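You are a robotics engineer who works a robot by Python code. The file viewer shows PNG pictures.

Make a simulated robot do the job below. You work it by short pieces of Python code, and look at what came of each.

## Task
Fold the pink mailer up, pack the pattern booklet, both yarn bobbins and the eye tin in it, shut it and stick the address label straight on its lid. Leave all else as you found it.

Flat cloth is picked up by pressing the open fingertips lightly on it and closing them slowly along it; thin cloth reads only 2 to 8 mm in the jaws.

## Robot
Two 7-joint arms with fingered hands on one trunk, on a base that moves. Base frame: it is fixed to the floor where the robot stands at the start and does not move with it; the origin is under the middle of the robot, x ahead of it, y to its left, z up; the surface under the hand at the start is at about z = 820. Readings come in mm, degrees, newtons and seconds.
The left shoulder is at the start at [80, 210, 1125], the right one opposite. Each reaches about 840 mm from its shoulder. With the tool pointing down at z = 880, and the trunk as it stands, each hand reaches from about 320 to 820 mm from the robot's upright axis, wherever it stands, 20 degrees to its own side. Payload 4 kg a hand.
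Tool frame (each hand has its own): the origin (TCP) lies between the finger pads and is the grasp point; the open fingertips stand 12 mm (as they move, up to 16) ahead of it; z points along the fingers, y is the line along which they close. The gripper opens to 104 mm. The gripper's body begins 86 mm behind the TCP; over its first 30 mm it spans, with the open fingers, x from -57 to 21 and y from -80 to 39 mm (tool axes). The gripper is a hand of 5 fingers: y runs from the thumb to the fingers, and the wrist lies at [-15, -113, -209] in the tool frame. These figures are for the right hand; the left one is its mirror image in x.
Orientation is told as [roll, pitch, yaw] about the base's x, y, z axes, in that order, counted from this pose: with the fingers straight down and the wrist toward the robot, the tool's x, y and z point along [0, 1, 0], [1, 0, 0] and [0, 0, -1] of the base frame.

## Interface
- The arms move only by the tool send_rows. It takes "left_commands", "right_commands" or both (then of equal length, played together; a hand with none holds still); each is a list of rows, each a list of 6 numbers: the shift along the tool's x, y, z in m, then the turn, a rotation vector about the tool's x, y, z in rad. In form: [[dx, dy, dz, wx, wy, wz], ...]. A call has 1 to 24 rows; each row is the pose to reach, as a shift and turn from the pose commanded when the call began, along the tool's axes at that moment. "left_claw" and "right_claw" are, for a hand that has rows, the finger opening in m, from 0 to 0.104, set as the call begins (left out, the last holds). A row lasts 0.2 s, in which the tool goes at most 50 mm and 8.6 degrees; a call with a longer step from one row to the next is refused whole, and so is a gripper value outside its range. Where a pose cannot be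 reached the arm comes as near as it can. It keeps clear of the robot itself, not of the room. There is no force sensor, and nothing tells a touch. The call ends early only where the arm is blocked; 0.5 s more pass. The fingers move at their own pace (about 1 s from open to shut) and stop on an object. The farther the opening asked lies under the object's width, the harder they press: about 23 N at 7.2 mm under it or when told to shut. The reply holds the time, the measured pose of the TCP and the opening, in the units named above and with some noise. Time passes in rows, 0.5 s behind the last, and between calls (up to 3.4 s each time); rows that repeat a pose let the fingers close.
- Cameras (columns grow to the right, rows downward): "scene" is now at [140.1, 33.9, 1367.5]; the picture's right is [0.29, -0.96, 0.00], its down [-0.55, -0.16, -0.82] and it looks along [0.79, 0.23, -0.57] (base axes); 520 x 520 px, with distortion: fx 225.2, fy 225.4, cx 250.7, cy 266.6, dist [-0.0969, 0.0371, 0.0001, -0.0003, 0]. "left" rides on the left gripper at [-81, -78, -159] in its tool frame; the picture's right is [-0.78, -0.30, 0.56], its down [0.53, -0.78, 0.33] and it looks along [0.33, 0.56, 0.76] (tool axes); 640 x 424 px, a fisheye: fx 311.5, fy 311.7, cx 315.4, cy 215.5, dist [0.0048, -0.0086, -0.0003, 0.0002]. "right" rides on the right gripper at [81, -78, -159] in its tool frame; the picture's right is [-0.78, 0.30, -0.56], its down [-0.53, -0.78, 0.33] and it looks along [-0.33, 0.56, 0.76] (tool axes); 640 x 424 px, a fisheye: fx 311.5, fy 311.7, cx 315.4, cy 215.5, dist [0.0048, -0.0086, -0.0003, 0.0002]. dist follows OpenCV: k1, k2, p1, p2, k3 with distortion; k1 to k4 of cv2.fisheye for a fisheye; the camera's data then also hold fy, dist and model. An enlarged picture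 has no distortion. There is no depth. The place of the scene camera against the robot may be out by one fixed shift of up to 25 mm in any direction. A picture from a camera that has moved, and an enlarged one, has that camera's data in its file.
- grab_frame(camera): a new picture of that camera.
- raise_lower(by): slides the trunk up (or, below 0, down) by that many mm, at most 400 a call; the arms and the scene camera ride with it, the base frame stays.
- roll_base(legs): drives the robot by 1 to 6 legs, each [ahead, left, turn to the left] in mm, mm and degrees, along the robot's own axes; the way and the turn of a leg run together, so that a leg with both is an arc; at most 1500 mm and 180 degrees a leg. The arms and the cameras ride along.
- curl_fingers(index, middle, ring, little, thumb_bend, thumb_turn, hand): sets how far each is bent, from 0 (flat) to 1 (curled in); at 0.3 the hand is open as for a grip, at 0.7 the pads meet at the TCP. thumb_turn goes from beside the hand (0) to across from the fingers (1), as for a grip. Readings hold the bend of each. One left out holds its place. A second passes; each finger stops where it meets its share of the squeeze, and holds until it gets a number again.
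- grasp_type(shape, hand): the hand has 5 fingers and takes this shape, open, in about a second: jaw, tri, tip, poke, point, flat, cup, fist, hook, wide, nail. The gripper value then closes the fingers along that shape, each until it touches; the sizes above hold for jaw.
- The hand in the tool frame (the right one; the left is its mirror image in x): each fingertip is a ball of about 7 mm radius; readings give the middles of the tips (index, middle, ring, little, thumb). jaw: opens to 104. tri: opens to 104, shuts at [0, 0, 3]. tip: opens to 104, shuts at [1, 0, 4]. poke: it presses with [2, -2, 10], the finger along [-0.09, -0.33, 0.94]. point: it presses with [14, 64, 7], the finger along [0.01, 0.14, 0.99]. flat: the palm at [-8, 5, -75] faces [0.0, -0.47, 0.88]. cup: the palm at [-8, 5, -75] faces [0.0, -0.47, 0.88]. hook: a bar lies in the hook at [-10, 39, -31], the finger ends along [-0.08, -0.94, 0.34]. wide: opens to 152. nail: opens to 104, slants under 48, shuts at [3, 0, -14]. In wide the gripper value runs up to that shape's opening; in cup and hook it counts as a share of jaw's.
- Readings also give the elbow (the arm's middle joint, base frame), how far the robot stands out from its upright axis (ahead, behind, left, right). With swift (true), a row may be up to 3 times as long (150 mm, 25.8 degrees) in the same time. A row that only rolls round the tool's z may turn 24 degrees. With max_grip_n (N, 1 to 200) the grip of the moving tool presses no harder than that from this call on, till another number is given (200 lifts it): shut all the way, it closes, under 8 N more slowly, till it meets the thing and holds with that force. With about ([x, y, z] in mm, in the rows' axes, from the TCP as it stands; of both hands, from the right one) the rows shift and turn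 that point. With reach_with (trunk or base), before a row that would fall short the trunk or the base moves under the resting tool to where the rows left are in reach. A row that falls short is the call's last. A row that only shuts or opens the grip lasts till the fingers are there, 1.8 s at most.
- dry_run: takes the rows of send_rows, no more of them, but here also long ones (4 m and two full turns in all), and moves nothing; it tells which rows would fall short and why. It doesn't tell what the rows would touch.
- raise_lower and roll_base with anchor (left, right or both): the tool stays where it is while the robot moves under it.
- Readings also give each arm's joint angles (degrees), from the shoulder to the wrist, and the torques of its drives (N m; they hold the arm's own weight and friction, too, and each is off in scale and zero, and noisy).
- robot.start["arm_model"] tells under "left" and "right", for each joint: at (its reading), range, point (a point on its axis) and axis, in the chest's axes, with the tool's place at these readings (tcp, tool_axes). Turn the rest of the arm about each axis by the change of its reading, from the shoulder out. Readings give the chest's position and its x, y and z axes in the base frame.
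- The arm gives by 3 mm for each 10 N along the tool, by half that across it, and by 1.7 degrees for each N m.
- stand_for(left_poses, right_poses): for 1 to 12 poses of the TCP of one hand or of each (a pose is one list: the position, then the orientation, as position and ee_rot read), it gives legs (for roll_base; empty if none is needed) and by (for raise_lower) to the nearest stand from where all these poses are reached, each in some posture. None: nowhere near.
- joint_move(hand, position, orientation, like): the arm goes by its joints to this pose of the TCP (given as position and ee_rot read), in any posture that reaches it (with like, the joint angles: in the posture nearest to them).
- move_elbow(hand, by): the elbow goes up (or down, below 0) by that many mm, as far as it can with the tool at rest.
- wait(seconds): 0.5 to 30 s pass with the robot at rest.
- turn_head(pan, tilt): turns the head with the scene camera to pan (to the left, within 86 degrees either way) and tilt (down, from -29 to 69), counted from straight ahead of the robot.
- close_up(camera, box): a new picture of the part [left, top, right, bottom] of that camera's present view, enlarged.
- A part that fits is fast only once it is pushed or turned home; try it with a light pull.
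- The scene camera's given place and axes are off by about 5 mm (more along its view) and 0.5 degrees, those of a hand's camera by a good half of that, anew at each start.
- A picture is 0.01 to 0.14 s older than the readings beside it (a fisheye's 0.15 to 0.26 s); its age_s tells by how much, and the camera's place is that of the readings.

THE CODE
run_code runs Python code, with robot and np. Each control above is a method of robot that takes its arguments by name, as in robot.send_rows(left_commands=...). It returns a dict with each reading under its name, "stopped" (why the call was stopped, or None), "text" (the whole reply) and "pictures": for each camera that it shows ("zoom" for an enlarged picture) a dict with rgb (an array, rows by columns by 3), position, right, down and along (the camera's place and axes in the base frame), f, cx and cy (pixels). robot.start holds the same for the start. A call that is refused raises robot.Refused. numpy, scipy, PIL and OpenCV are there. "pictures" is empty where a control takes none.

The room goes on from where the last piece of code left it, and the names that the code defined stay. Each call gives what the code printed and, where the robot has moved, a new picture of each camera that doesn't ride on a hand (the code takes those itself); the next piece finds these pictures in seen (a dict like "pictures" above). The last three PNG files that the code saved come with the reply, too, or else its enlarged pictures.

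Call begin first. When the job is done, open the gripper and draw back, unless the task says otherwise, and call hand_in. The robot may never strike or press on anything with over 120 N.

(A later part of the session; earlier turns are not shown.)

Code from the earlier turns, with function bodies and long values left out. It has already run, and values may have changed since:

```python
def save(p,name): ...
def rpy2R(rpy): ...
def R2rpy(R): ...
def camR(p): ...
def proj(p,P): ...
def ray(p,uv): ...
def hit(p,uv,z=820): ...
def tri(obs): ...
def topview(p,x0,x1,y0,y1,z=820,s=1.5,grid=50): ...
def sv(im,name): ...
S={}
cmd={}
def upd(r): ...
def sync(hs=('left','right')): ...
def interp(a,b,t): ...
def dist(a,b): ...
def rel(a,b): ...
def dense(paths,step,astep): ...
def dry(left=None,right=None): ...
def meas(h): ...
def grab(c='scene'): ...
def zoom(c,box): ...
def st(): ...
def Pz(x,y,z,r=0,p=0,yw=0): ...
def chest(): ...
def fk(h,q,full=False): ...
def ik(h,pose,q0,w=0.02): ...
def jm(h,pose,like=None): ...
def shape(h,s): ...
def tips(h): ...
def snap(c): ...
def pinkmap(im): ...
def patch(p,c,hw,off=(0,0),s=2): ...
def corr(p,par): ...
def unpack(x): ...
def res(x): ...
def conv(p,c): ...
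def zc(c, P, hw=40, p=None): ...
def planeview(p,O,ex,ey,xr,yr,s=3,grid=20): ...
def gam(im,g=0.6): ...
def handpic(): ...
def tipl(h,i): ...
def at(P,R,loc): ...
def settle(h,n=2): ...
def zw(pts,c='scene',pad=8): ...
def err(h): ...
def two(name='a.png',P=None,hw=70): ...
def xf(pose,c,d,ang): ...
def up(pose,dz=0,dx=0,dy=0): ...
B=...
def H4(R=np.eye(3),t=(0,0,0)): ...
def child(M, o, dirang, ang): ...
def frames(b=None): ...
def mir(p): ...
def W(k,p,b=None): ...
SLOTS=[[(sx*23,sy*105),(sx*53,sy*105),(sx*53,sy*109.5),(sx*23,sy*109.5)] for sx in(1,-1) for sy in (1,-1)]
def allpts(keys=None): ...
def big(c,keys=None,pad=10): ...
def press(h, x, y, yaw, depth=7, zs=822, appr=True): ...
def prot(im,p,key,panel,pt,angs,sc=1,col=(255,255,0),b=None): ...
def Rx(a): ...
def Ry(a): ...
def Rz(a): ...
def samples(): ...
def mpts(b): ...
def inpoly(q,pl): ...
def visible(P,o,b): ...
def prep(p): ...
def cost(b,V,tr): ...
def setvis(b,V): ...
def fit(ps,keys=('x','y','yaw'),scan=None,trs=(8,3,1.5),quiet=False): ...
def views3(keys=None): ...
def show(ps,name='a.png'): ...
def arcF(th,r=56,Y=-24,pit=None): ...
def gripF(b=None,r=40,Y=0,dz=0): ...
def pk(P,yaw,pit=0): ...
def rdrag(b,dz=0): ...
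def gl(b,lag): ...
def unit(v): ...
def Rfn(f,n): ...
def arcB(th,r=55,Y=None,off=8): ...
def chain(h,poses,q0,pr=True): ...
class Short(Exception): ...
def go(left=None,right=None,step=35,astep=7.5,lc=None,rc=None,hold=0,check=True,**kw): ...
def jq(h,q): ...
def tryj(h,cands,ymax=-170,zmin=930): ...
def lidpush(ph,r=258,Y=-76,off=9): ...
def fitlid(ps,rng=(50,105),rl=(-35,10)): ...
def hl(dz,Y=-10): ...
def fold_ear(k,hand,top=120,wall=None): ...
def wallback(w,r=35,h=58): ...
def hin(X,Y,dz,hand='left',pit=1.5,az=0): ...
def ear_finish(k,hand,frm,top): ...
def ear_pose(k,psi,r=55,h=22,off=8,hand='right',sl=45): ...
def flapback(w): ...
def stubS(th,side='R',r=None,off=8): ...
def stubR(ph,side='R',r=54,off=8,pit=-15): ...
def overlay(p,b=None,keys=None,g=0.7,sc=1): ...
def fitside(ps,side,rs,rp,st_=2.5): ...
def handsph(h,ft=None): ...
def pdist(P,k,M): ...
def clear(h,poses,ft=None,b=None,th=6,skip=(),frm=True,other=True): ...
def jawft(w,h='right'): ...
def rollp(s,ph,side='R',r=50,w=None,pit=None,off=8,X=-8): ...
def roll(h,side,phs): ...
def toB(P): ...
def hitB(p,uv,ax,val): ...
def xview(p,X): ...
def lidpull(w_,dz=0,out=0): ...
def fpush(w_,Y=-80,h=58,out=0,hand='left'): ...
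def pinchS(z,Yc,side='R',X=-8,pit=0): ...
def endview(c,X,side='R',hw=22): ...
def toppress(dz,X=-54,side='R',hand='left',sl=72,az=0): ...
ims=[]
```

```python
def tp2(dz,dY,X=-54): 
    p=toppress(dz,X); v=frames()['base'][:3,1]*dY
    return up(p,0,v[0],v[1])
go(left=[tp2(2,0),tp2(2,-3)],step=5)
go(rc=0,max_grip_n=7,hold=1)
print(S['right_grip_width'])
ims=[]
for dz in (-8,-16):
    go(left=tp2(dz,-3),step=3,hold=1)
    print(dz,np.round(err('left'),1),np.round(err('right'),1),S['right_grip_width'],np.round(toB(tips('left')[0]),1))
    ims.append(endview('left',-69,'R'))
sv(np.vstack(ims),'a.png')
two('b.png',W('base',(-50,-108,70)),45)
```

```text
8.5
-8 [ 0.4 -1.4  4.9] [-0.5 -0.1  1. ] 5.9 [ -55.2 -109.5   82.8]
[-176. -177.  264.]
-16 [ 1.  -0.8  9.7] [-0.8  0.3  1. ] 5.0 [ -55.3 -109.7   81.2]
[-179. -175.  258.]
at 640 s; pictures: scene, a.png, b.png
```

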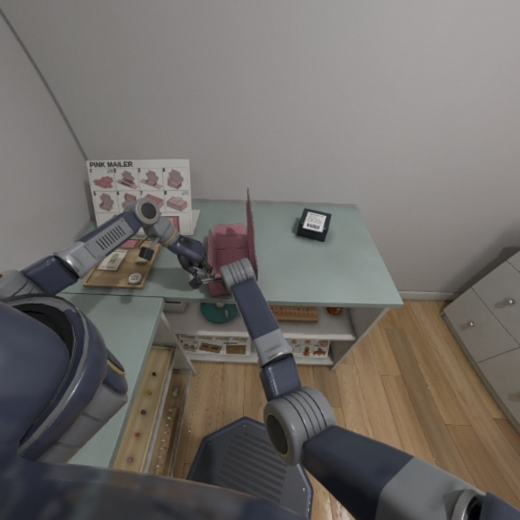

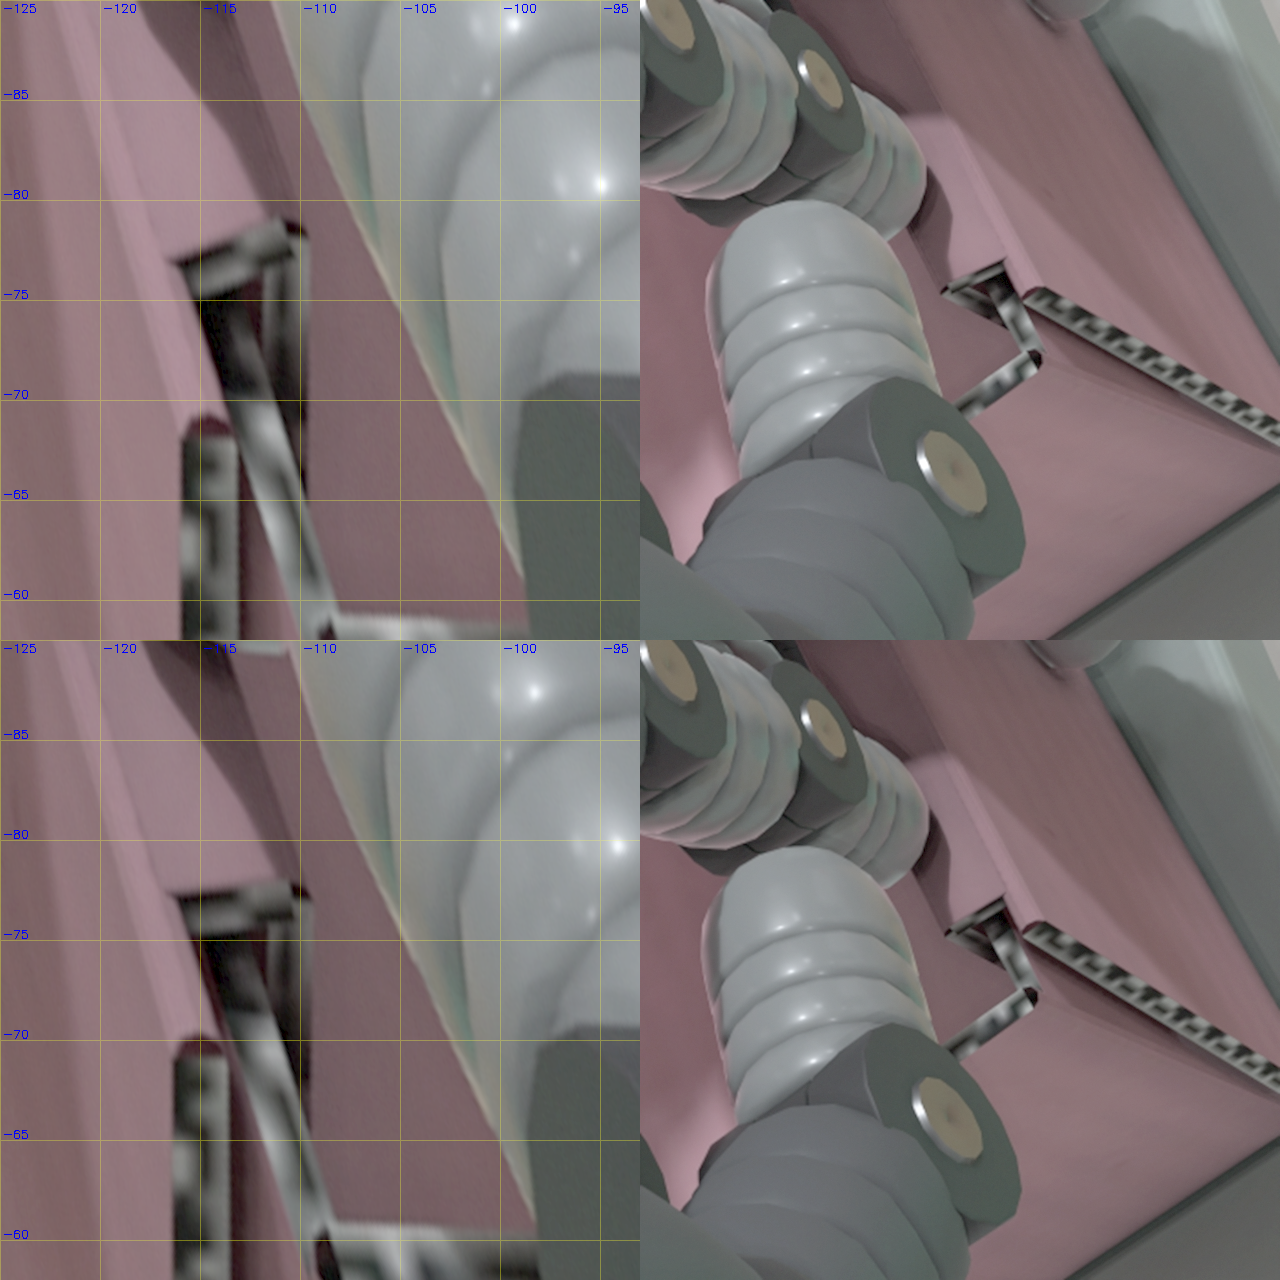

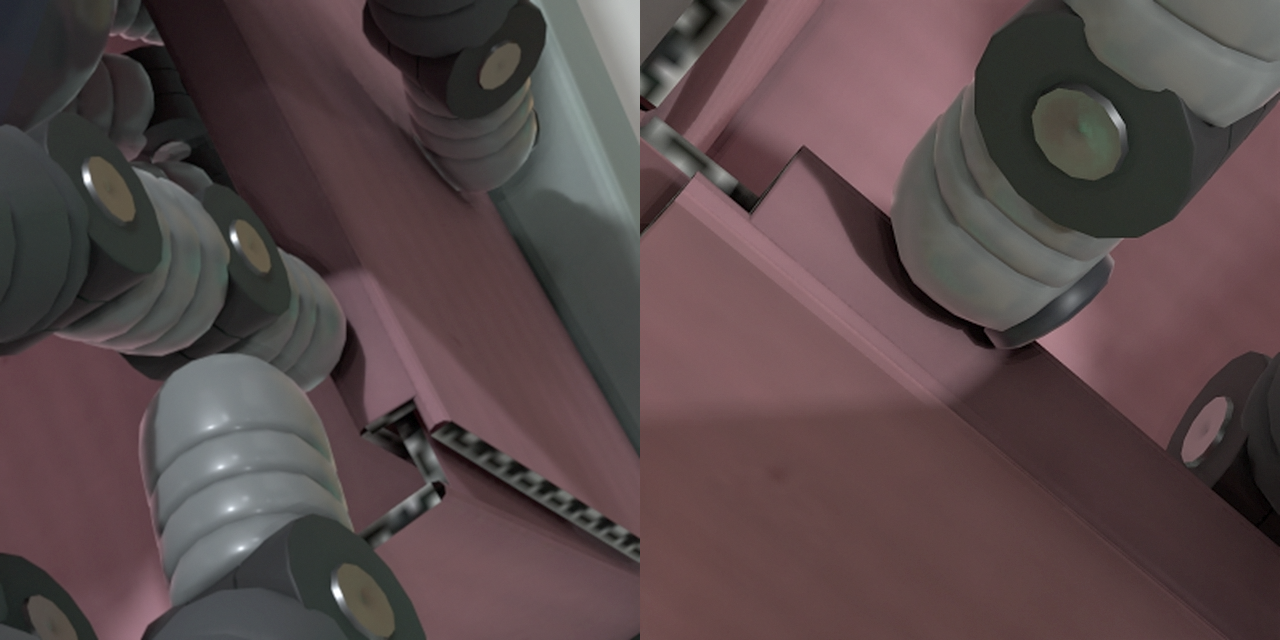

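```python
go(left=tp2(-19,-3),step=3,hold=1)
print(np.round(err('left'),1),S['right_grip_width'])
ims=[endview('left',-69,'R')]
for w in (12,18,30):
    go(rc=w,hold=1)
    print(w,np.round(err('left'),1),np.round(err('right'),1),S['right_grip_width'],np.round(toB(tips('left')[0]),1))
ims.append(endview('left',-69,'R'))
sv(np.vstack(ims),'a.png')
two('b.png',W('base',(-40,-108,50)),75)
```

```text
[ 1.7 -0.2 11.7] 6.1
[-181. -175.  255.]
12 [ 1.8 -0.  11.7] [-0.4  0.3  0.8] 12.1 [ -54.5 -107.9   80. ]
18 [ 1.9  0.1 11.7] [-0.3  0.5  1.1] 17.8 [ -54.6 -107.9   80. ]
30 [ 1.9  0.2 11.6] [-0.3  0.4  1.1] 29.7 [ -54.7 -107.9   79.9]
[-180. -176.  255.]
at 645 s; pictures: scene, a.png, b.png
```

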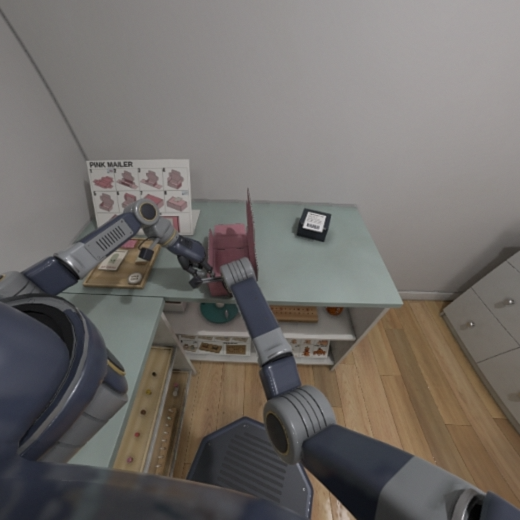

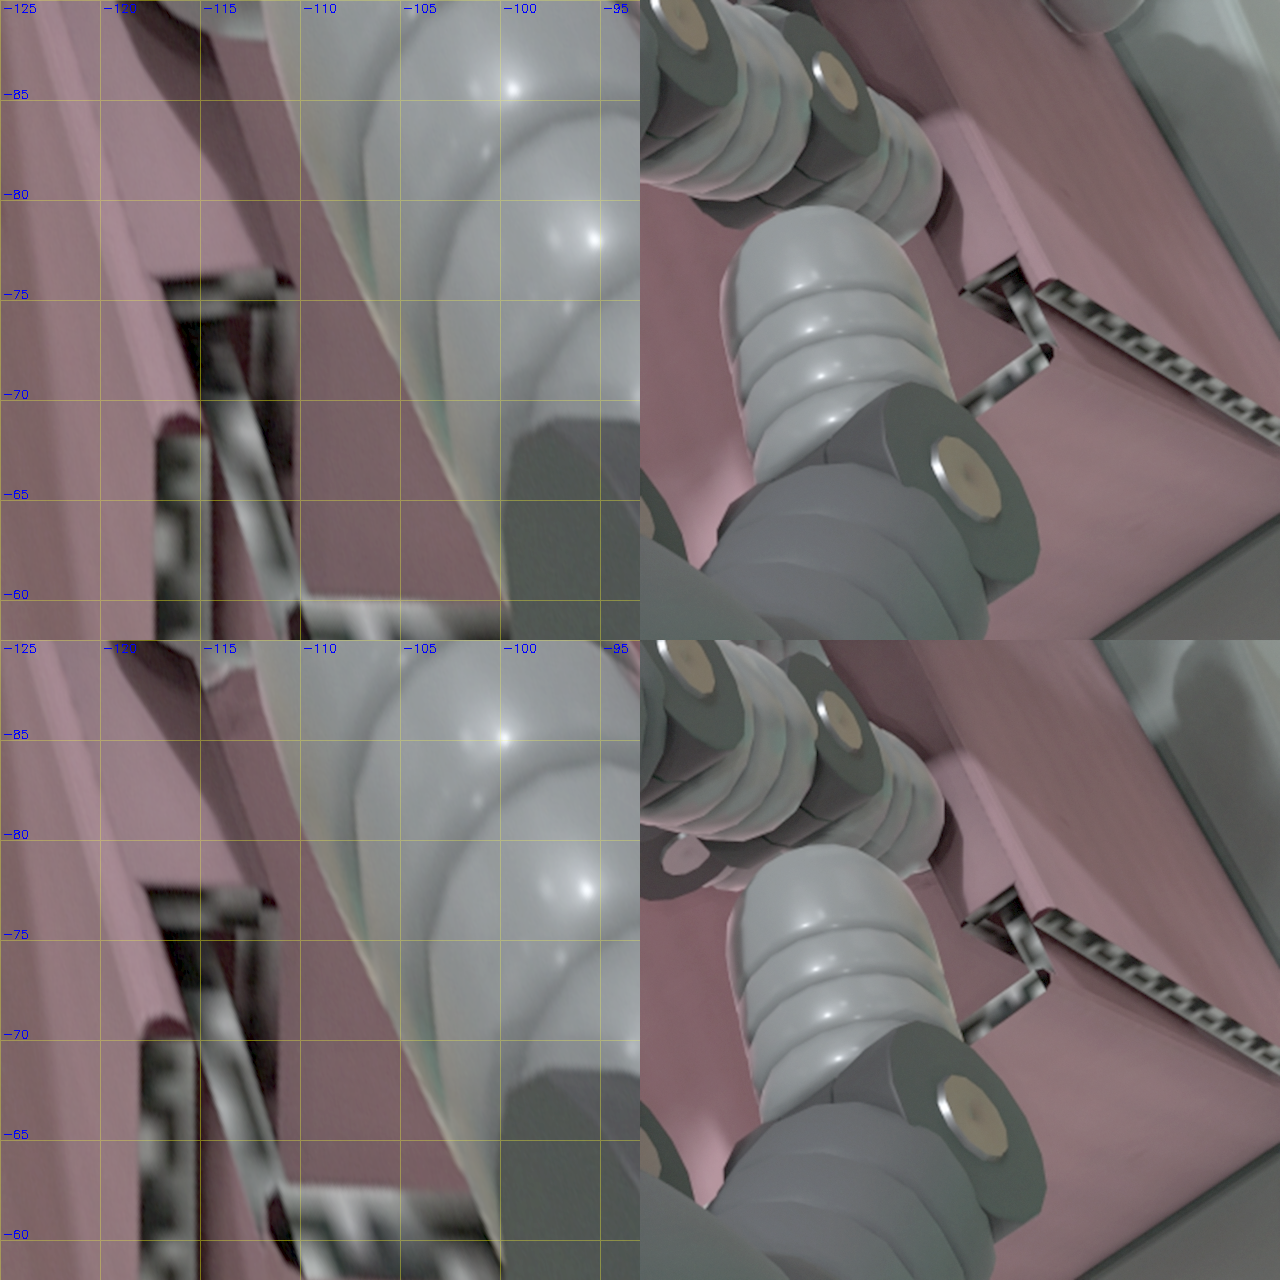

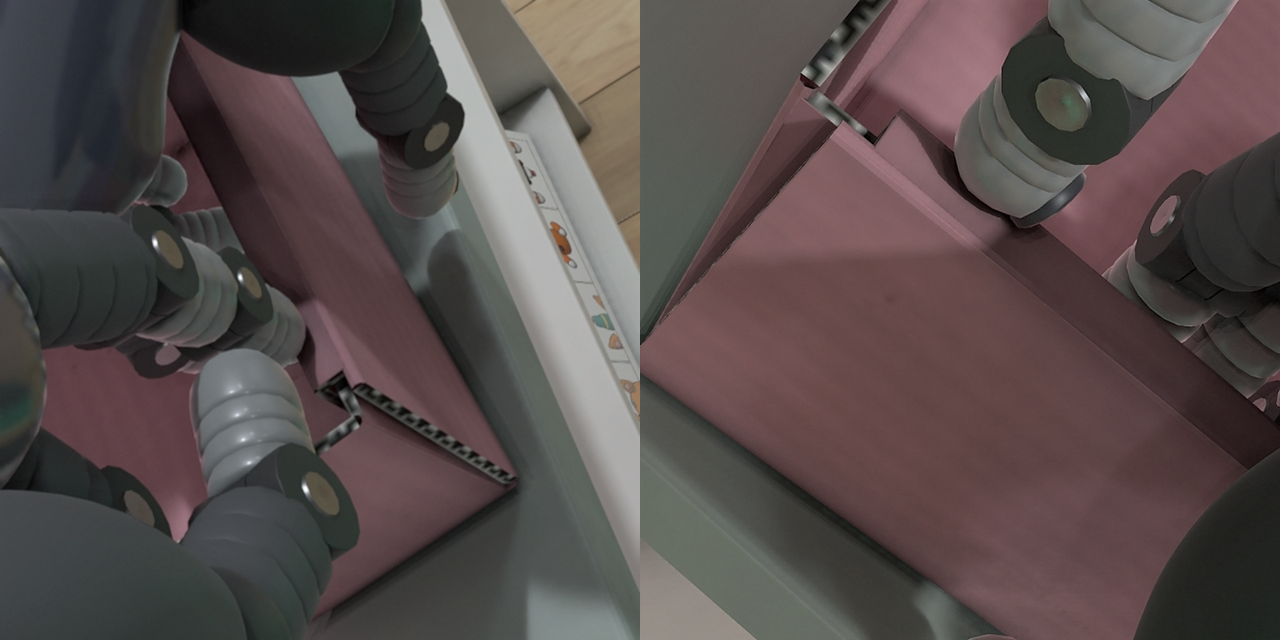

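```python
go(left=tp2(4,-3),step=4,hold=1)
ims=[endview('left',-69,'R')]
go(rc=50,hold=2)
ims.append(endview('left',-69,'R'))
print(np.round(err('left'),1),S['right_grip_width'])
sv(np.vstack(ims),'a.png')
two('b.png',W('base',(-40,-108,50)),75)
```

```text
[-170. -176.  271.]
[-171. -177.  270.]
[-0.5 -1.7 -1.1] 48.8
at 648 s; pictures: scene, a.png, b.png
```

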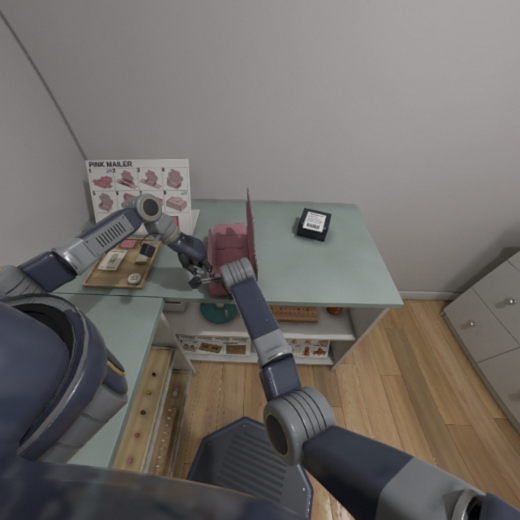

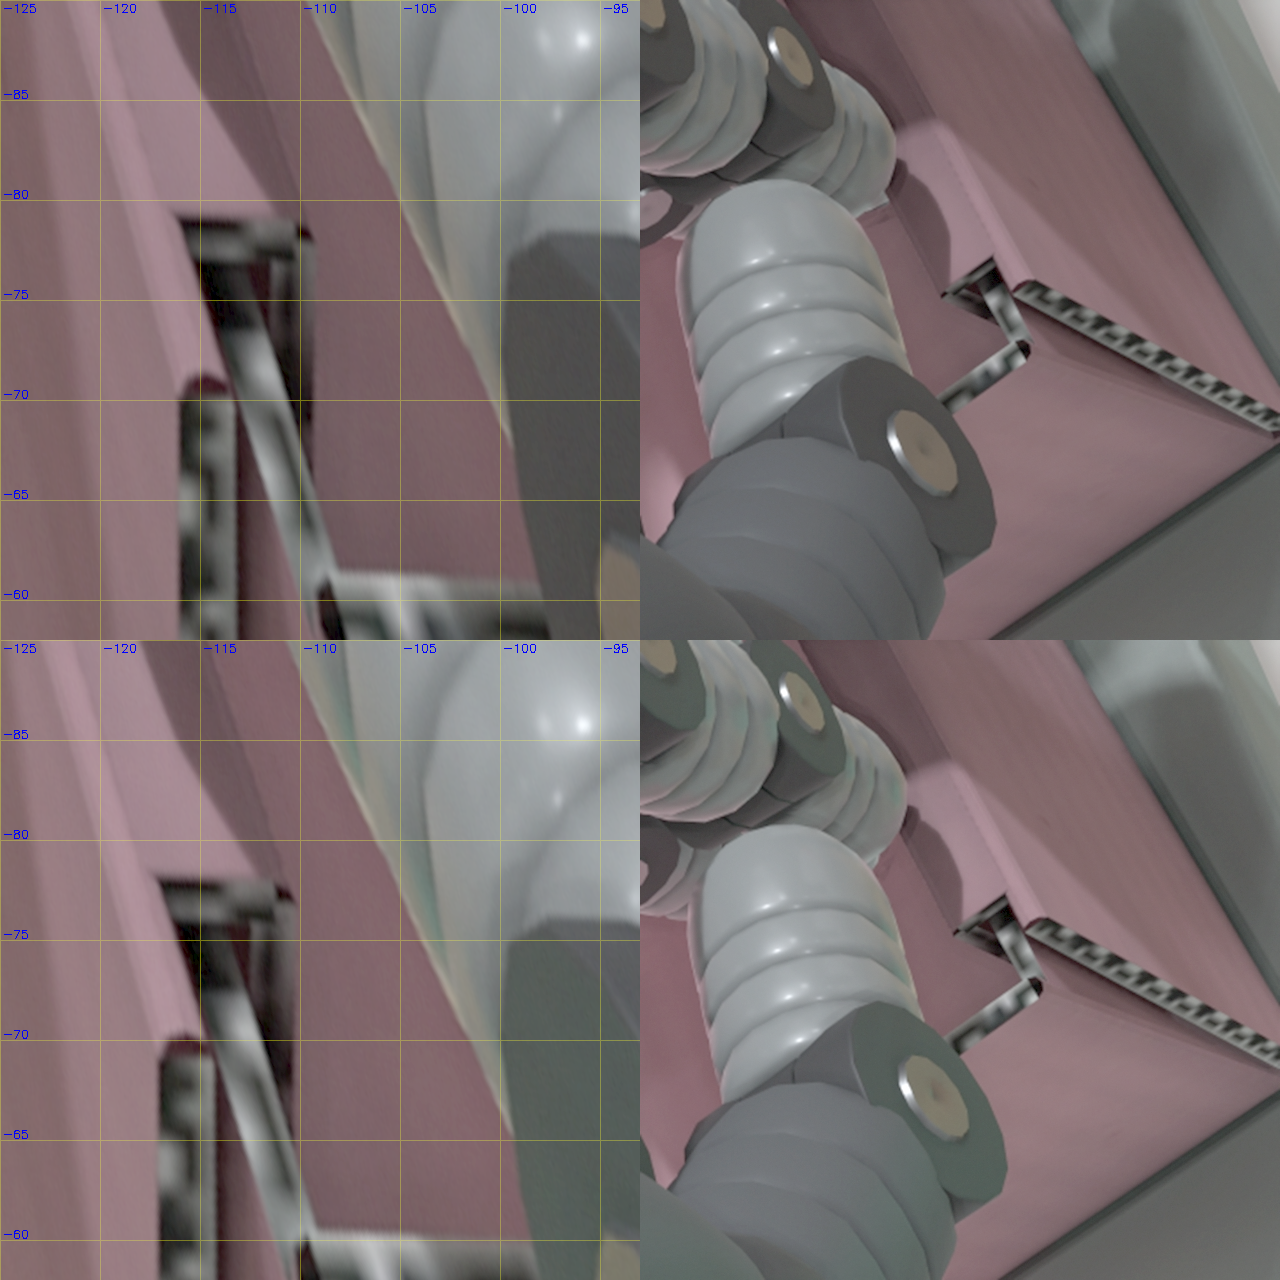

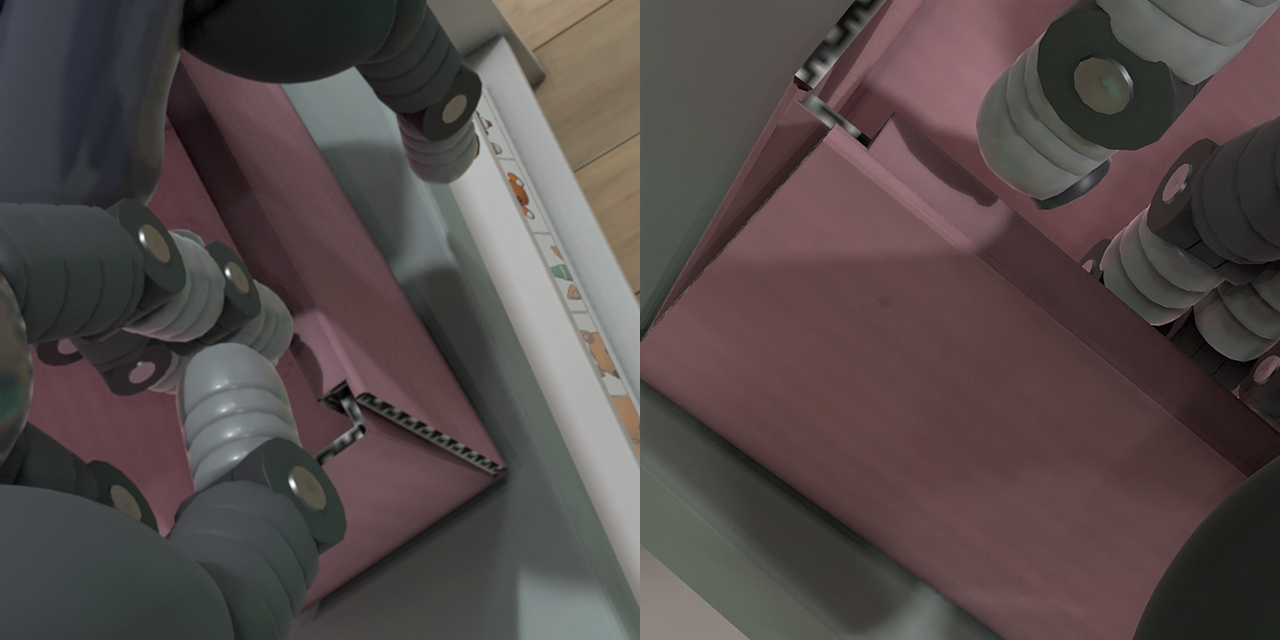

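```python
L1=up(cmd['left'],50,0,50)
print(clear('left',L1))
go(left=L1,step=25)
R1=up(cmd['right'],110,-10,10)
print(clear('right',R1))
go(right=R1,step=25,hold=1,max_grip_n=200)
B['aR']=90;B['bR']=90
ps=views3(); fit(ps,scan={'F':(80,100),'Bk':(80,100),'lid':(-8,12)}); show(ps); st()
```

```text
{}
{}
{'x': 652.6, 'y': 51.9, 'yaw': -82.3, 'F': 85.8, 'Bk': 89.7, 'lid': 2.4}
left [546.8 207.4 967.5] [ -0.2   8.9 -84.3] w 0.1 point err [-1.3  0.3 -1.4] 0.2 q [77, 77, -83, 79, 102, -83, -66] elb [ 274.  397. 1167.]
right [532.8  54.1 954.1] [-0.1 -0.1 13.1] w 48.8 jaw err [0.8 0.2 1.1] 0.2 q [-63, 54, 23, 61, -26, -74, 10] elb [ 165.  -93. 1039.]
at 651 s; pictures: scene, a.png
```

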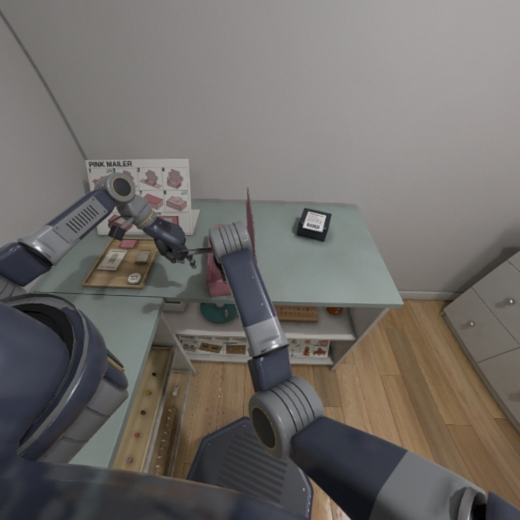

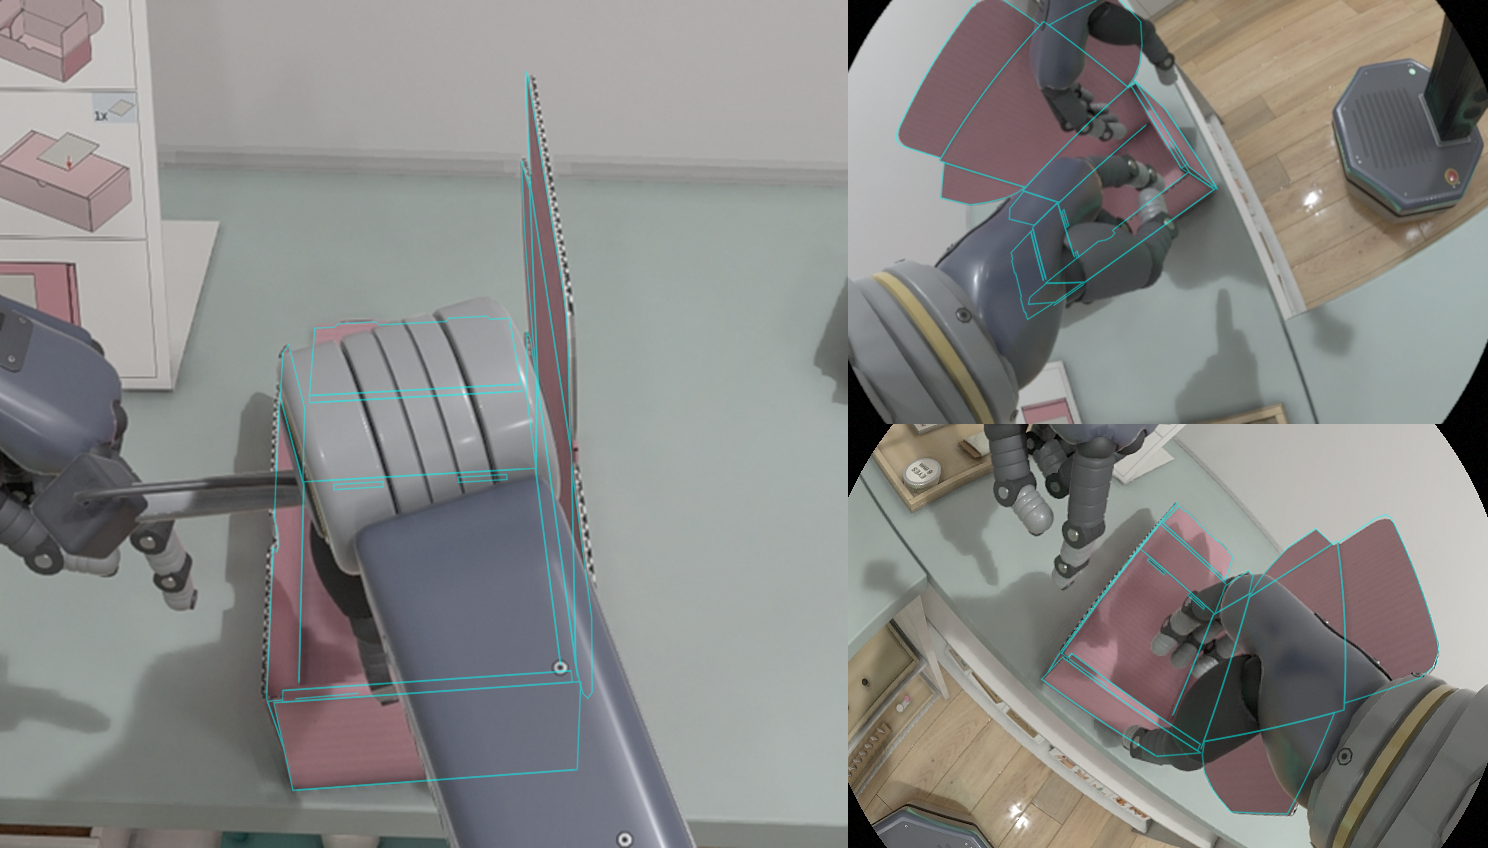

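```python
print({k:S[k] for k in S if 'base' in k or 'stand' in k or 'chest' in k})
Rp=[Pz(400,20,975,0,-20,13),Pz(380,-150,1000,0,-25,10),Pz(420,-330,1020,0,-25,0)]
print(clear('right',Rp,th=15)); print(dry(right=Rp))
def hin2(b,X,Y,dz,pit=1.5,az=0): return (W('base',(X,Y,13+dz),b),Rz(b['yaw']+az)@rpy2R([0,pit,0]))
bs=[{**B,'x':x,'y':y,'yaw':w} for x,y,w in [(B['x'],B['y'],B['yaw']),(635,-10,-70),(625,-40,-45),(620,-50,-20),(620,-50,5)]]
Lp=[hin2(B,-8,0,100),hin2(B,-8,0,0)]+[hin2(b,-8,0,-5) for b in bs[1:]]
print(dry(left=Lp))
print(clear('left',Lp[:2],ft=jawft(70,'left'),th=10,other=False))
```

```text
{'stands out': [550.0, 270.0, 558.0, 297.0], 'chest position': [7.2, -33.9, 1235.2], 'chest axes': [[0.9849, -0.1732, -0.0021], [0.1732, 0.9849, -0.0024], [0.0024, 0.002, 1.0]]}
{}
every row is in reach
right fingertips at the last pose, as now bent (base frame): [[492.0, -258.0, 1031.0], [494.0, -275.0, 1031.0], [495.0, -292.0, 1034.0], [494.0, -307.0, 1047.0], [434.0, -272.0, 1004.0]]
left hand would fall short: row 3, 4, 5, 6 (row 3: the arm would meet the other arm; short by 7.0 mm and 1.0 degrees; another posture of the arm reaches the last pose; with reach_with the robot looks for a place from which the rows are in reach)
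left fingertips at the last pose, as now bent (base frame): [[679.0, 34.0, 826.0], [607.0, 41.0, 885.0], [600.0, 56.0, 891.0], [598.0, 68.0, 895.0], [649.0, 23.0, 853.0]]
{'lid': (7, 'f3', 0), 'Bk': (9, 'f3', 1), 'base': (-1, 'tip1', 1), 'table': (1, 'tip1', 1)}
at 651 s; pictures: scene
```

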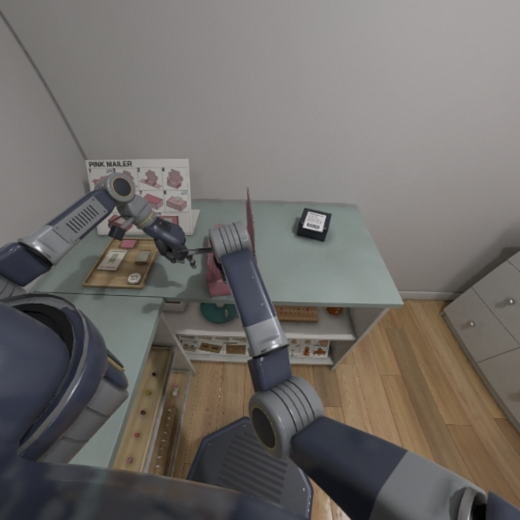

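```python
go(right=Rp,step=45)
shape('left','jaw'); go(lc=64,hold=2)
Lp=[hin2(B,-8,0,100),hin2(B,-8,0,0)]+[hin2(b,-8,0,-5) for b in bs[1:]]
print(dry(left=Lp))
print(clear('left',Lp[:2],th=10))
go(left=Lp[:2],step=30,hold=1)
st(); ps=views3(); show(ps)
```

```text
every row is in reach
left fingertips at the last pose, as now bent (base frame): [[653.0, 37.0, 823.0], [650.0, 53.0, 823.0], [647.0, 69.0, 827.0], [646.0, 85.0, 840.0], [575.0, 25.0, 826.0]]
{'lid': (7, 'f3', 0), 'Bk': (9, 'f3', 1), 'base': (0, 'tip1', 1), 'table': (2, 'tip1', 1)}
left [651.9  56.6 835.7] [  0.2   1.1 -82.3] w 63.4 jaw err [ 0.4 -3.2  1.7] 0.4 q [44, 65, -81, 43, 101, -65, -76] elb [ 375.  277. 1104.]
right [ 420.7 -331.5 1020.8] [ -0.1 -25.1   0. ] w 48.6 jaw err [ 0.7 -1.5  0.8] 0.1 q [-41, 16, 50, 124, 16, -79, -26] elb [  70. -219.  946.]
at 658 s; pictures: scene, a.png
```

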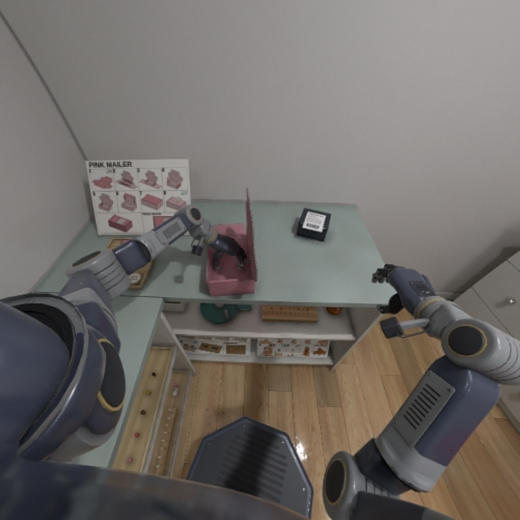

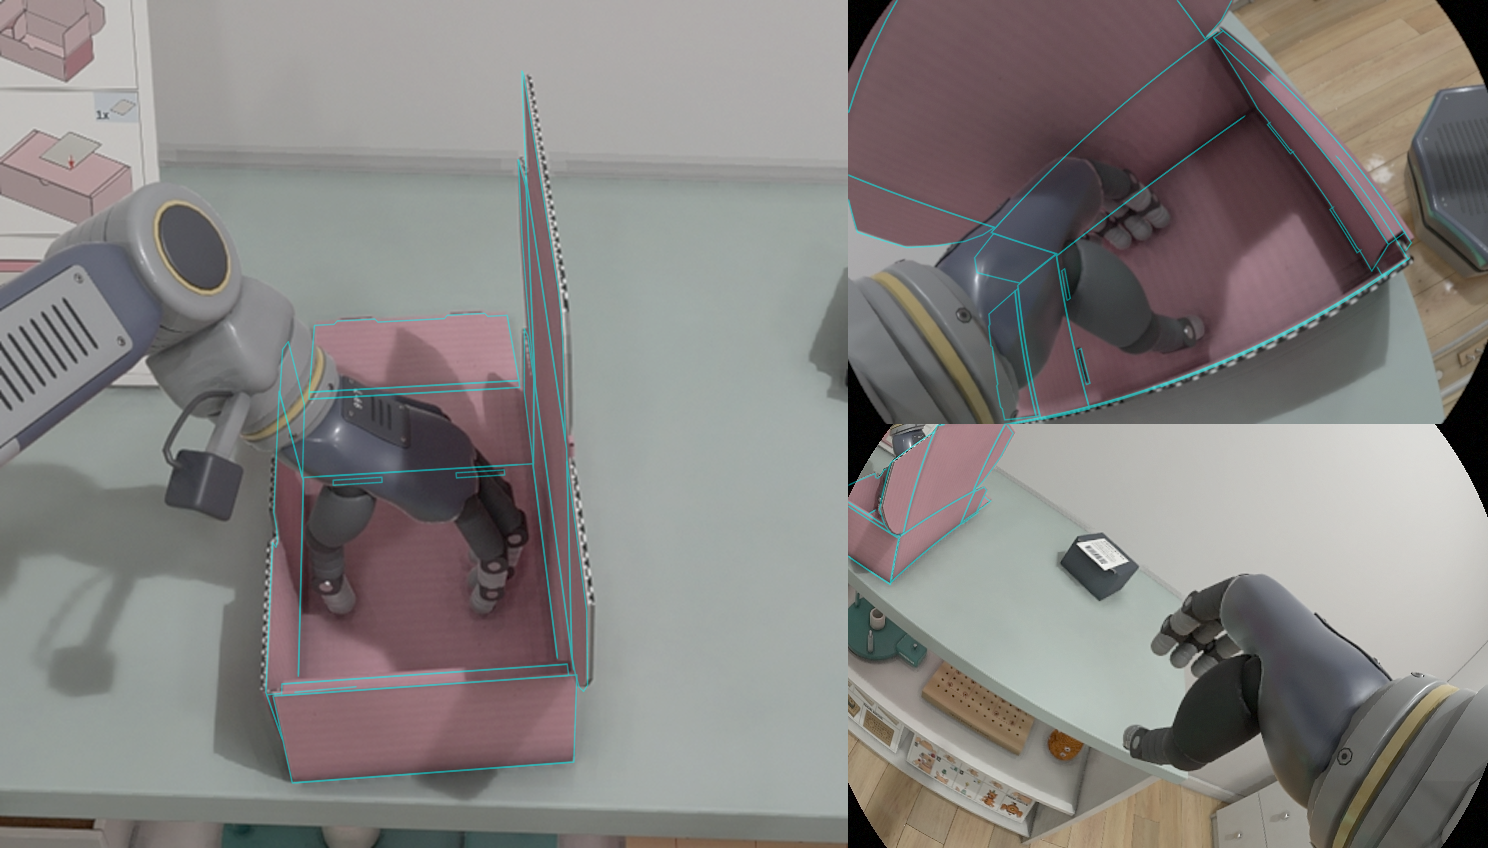

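```python
go(left=hin2(B,-8,0,-7),step=5,hold=1); print(np.round(err('left'),1))
go(left=[hin2(b,-8,0,-7) for b in bs[1:3]],step=14,astep=4,hold=1); print(np.round(err('left'),1))
B.update(bs[2]); ps=views3(); fit(ps,trs=(14,8,3,1.5)); show(ps); st()
```

```text
[ 0.1 -2.8  7.8]
[ 4.2 -2.7  7.2]
{'x': 647.3, 'y': -11.7, 'yaw': -82.1}
left [623.5 -37.  834.2] [  0.3  -0.1 -44.8] w 52.0 jaw err [ 4.2 -2.7  7.2] 1.6 q [46, 64, -96, 72, 64, -40, 5] elb [ 371.  284. 1105.]
right [ 421.2 -332.6 1019.7] [ -0.  -25.1  -0.1] w 48.6 jaw err [ 1.2 -2.6 -0.3] 0.1 q [-41, 16, 50, 124, 16, -79, -26] elb [  67. -219.  944.]
at 663 s; pictures: scene, a.png
```

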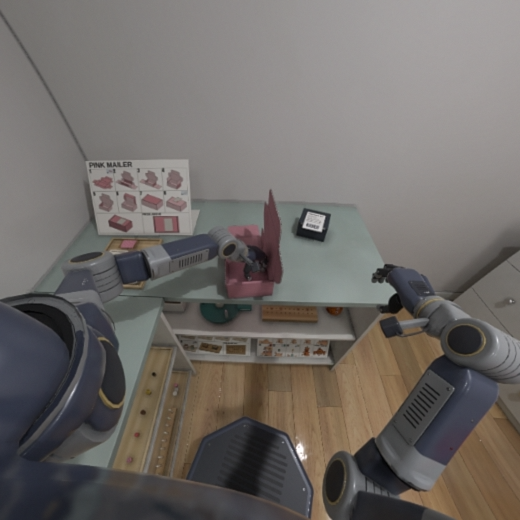

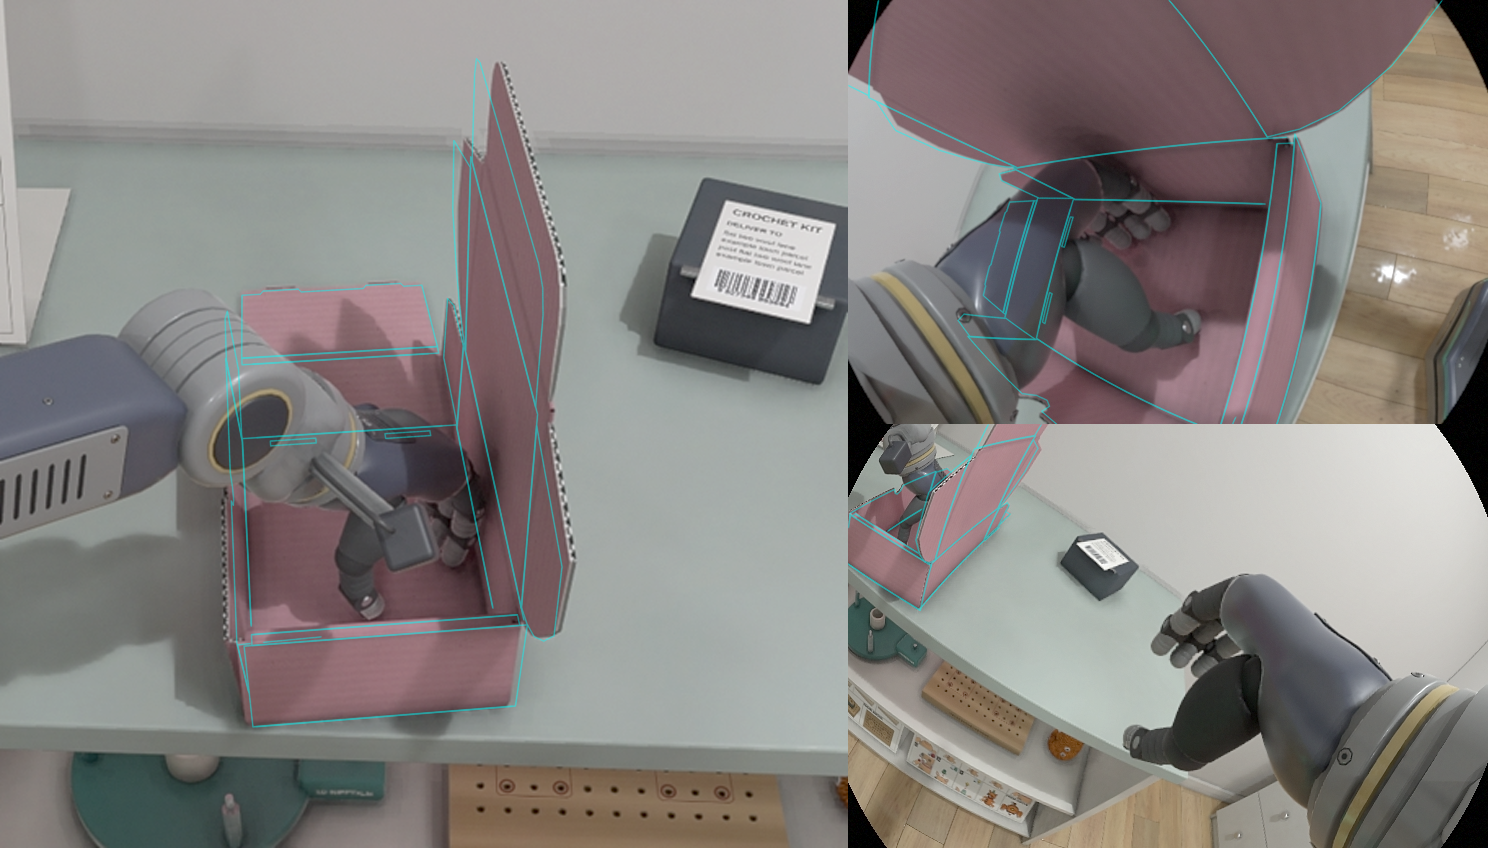

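```python
m=cmd['left']
L=[up(m,14,3,3),(hin2(B,-12,-10,10)[0],Rz(-60)@rpy2R([0,1.5,0])),hin2(B,-15,0,30),hin2(B,-25,0,100)]
print(clear('left',L,th=6))
go(left=L,step=14,astep=5,hold=1)
ps=views3(); fit(ps,scan={'F':(80,100),'Bk':(76,100),'lid':(-14,12)}); show(ps); st()
```

```text
{'Bk': (-1, 'f0', 0), 'lid': (5, 'f0', 0)}
{'x': 648.7, 'y': -9.4, 'yaw': -82.5, 'F': 85.8, 'Bk': 88.4, 'lid': 0.7}
left [643.5  11.7 933.8] [ -0.2   1.4 -81.9] w 62.8 jaw err [-0.4 -1.4 -0.2] 0.3 q [44, 75, -82, 57, 103, -67, -59] elb [ 390.  288. 1153.]
right [ 420.2 -331.6 1019.6] [ -0.1 -25.   -0. ] w 48.6 jaw err [ 0.2 -1.6 -0.4] 0.1 q [-42, 16, 51, 125, 16, -80, -27] elb [  73. -214.  942.]
at 666 s; pictures: scene, a.png
```

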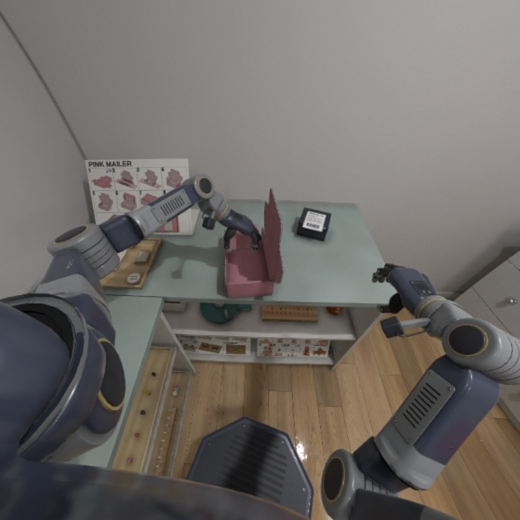

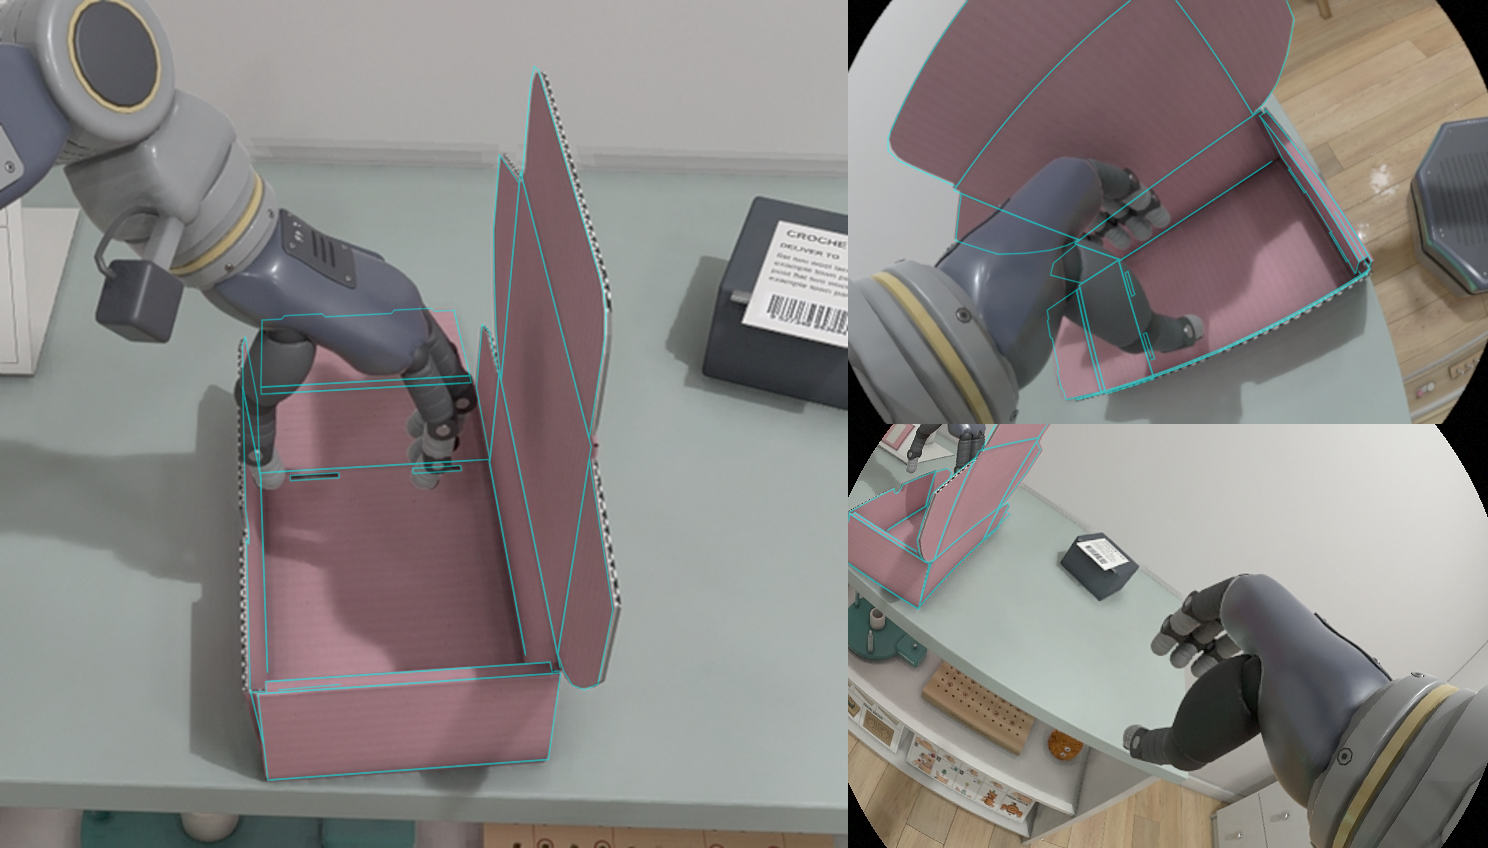

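```python
g=gripF(r=38,Y=-20)
L=[up(g,75),g]
go(left=L[0],lc=44,step=25); print(clear('left',g,th=8))
go(left=g,step=25,hold=1)
go(lc=0,hold=3,max_grip_n=200); print(S['left_grip_width'],np.round(err('left'),1),np.round(S['left_fingertips']).tolist())
b0=dict(B)
bs=[{**B,'x':x,'y':y,'yaw':w} for x,y,w in [(640,-30,-70),(635,-42,-55),(632,-50,-40)]]
go(left=[gripF(b,r=38,Y=-20,dz=2) for b in bs],step=12,astep=3.5,hold=1)
B.update(bs[-1]); ps=views3(); fit(ps,trs=(14,8,3,1.5)); show(ps); st()
```

```text
{}
0.0 [-0.7 -2.3 -1.4] [[-6.0, 4.0, 4.0], [12.0, 4.0, 3.0], [27.0, 3.0, 0.0], [43.0, 2.0, -12.0], [0.0, -8.0, 2.0]]
{'x': 637.0, 'y': -45.9, 'yaw': -34.9}
left [563.3 -19.9 858.6] [ -0.1  -4.2 -40.1] w 0.0 jaw err [ 0.9 -2.2 -2.3] 0.1 q [62, 55, -97, 94, 43, -47, 18] elb [ 306.  323. 1065.]
right [ 420.2 -331.9 1019.4] [  0.  -25.   -0.1] w 48.6 jaw err [ 0.2 -1.9 -0.6] 0.1 q [-42, 16, 51, 124, 16, -79, -27] elb [  68. -218.  944.]
at 675 s; pictures: scene, a.png
```

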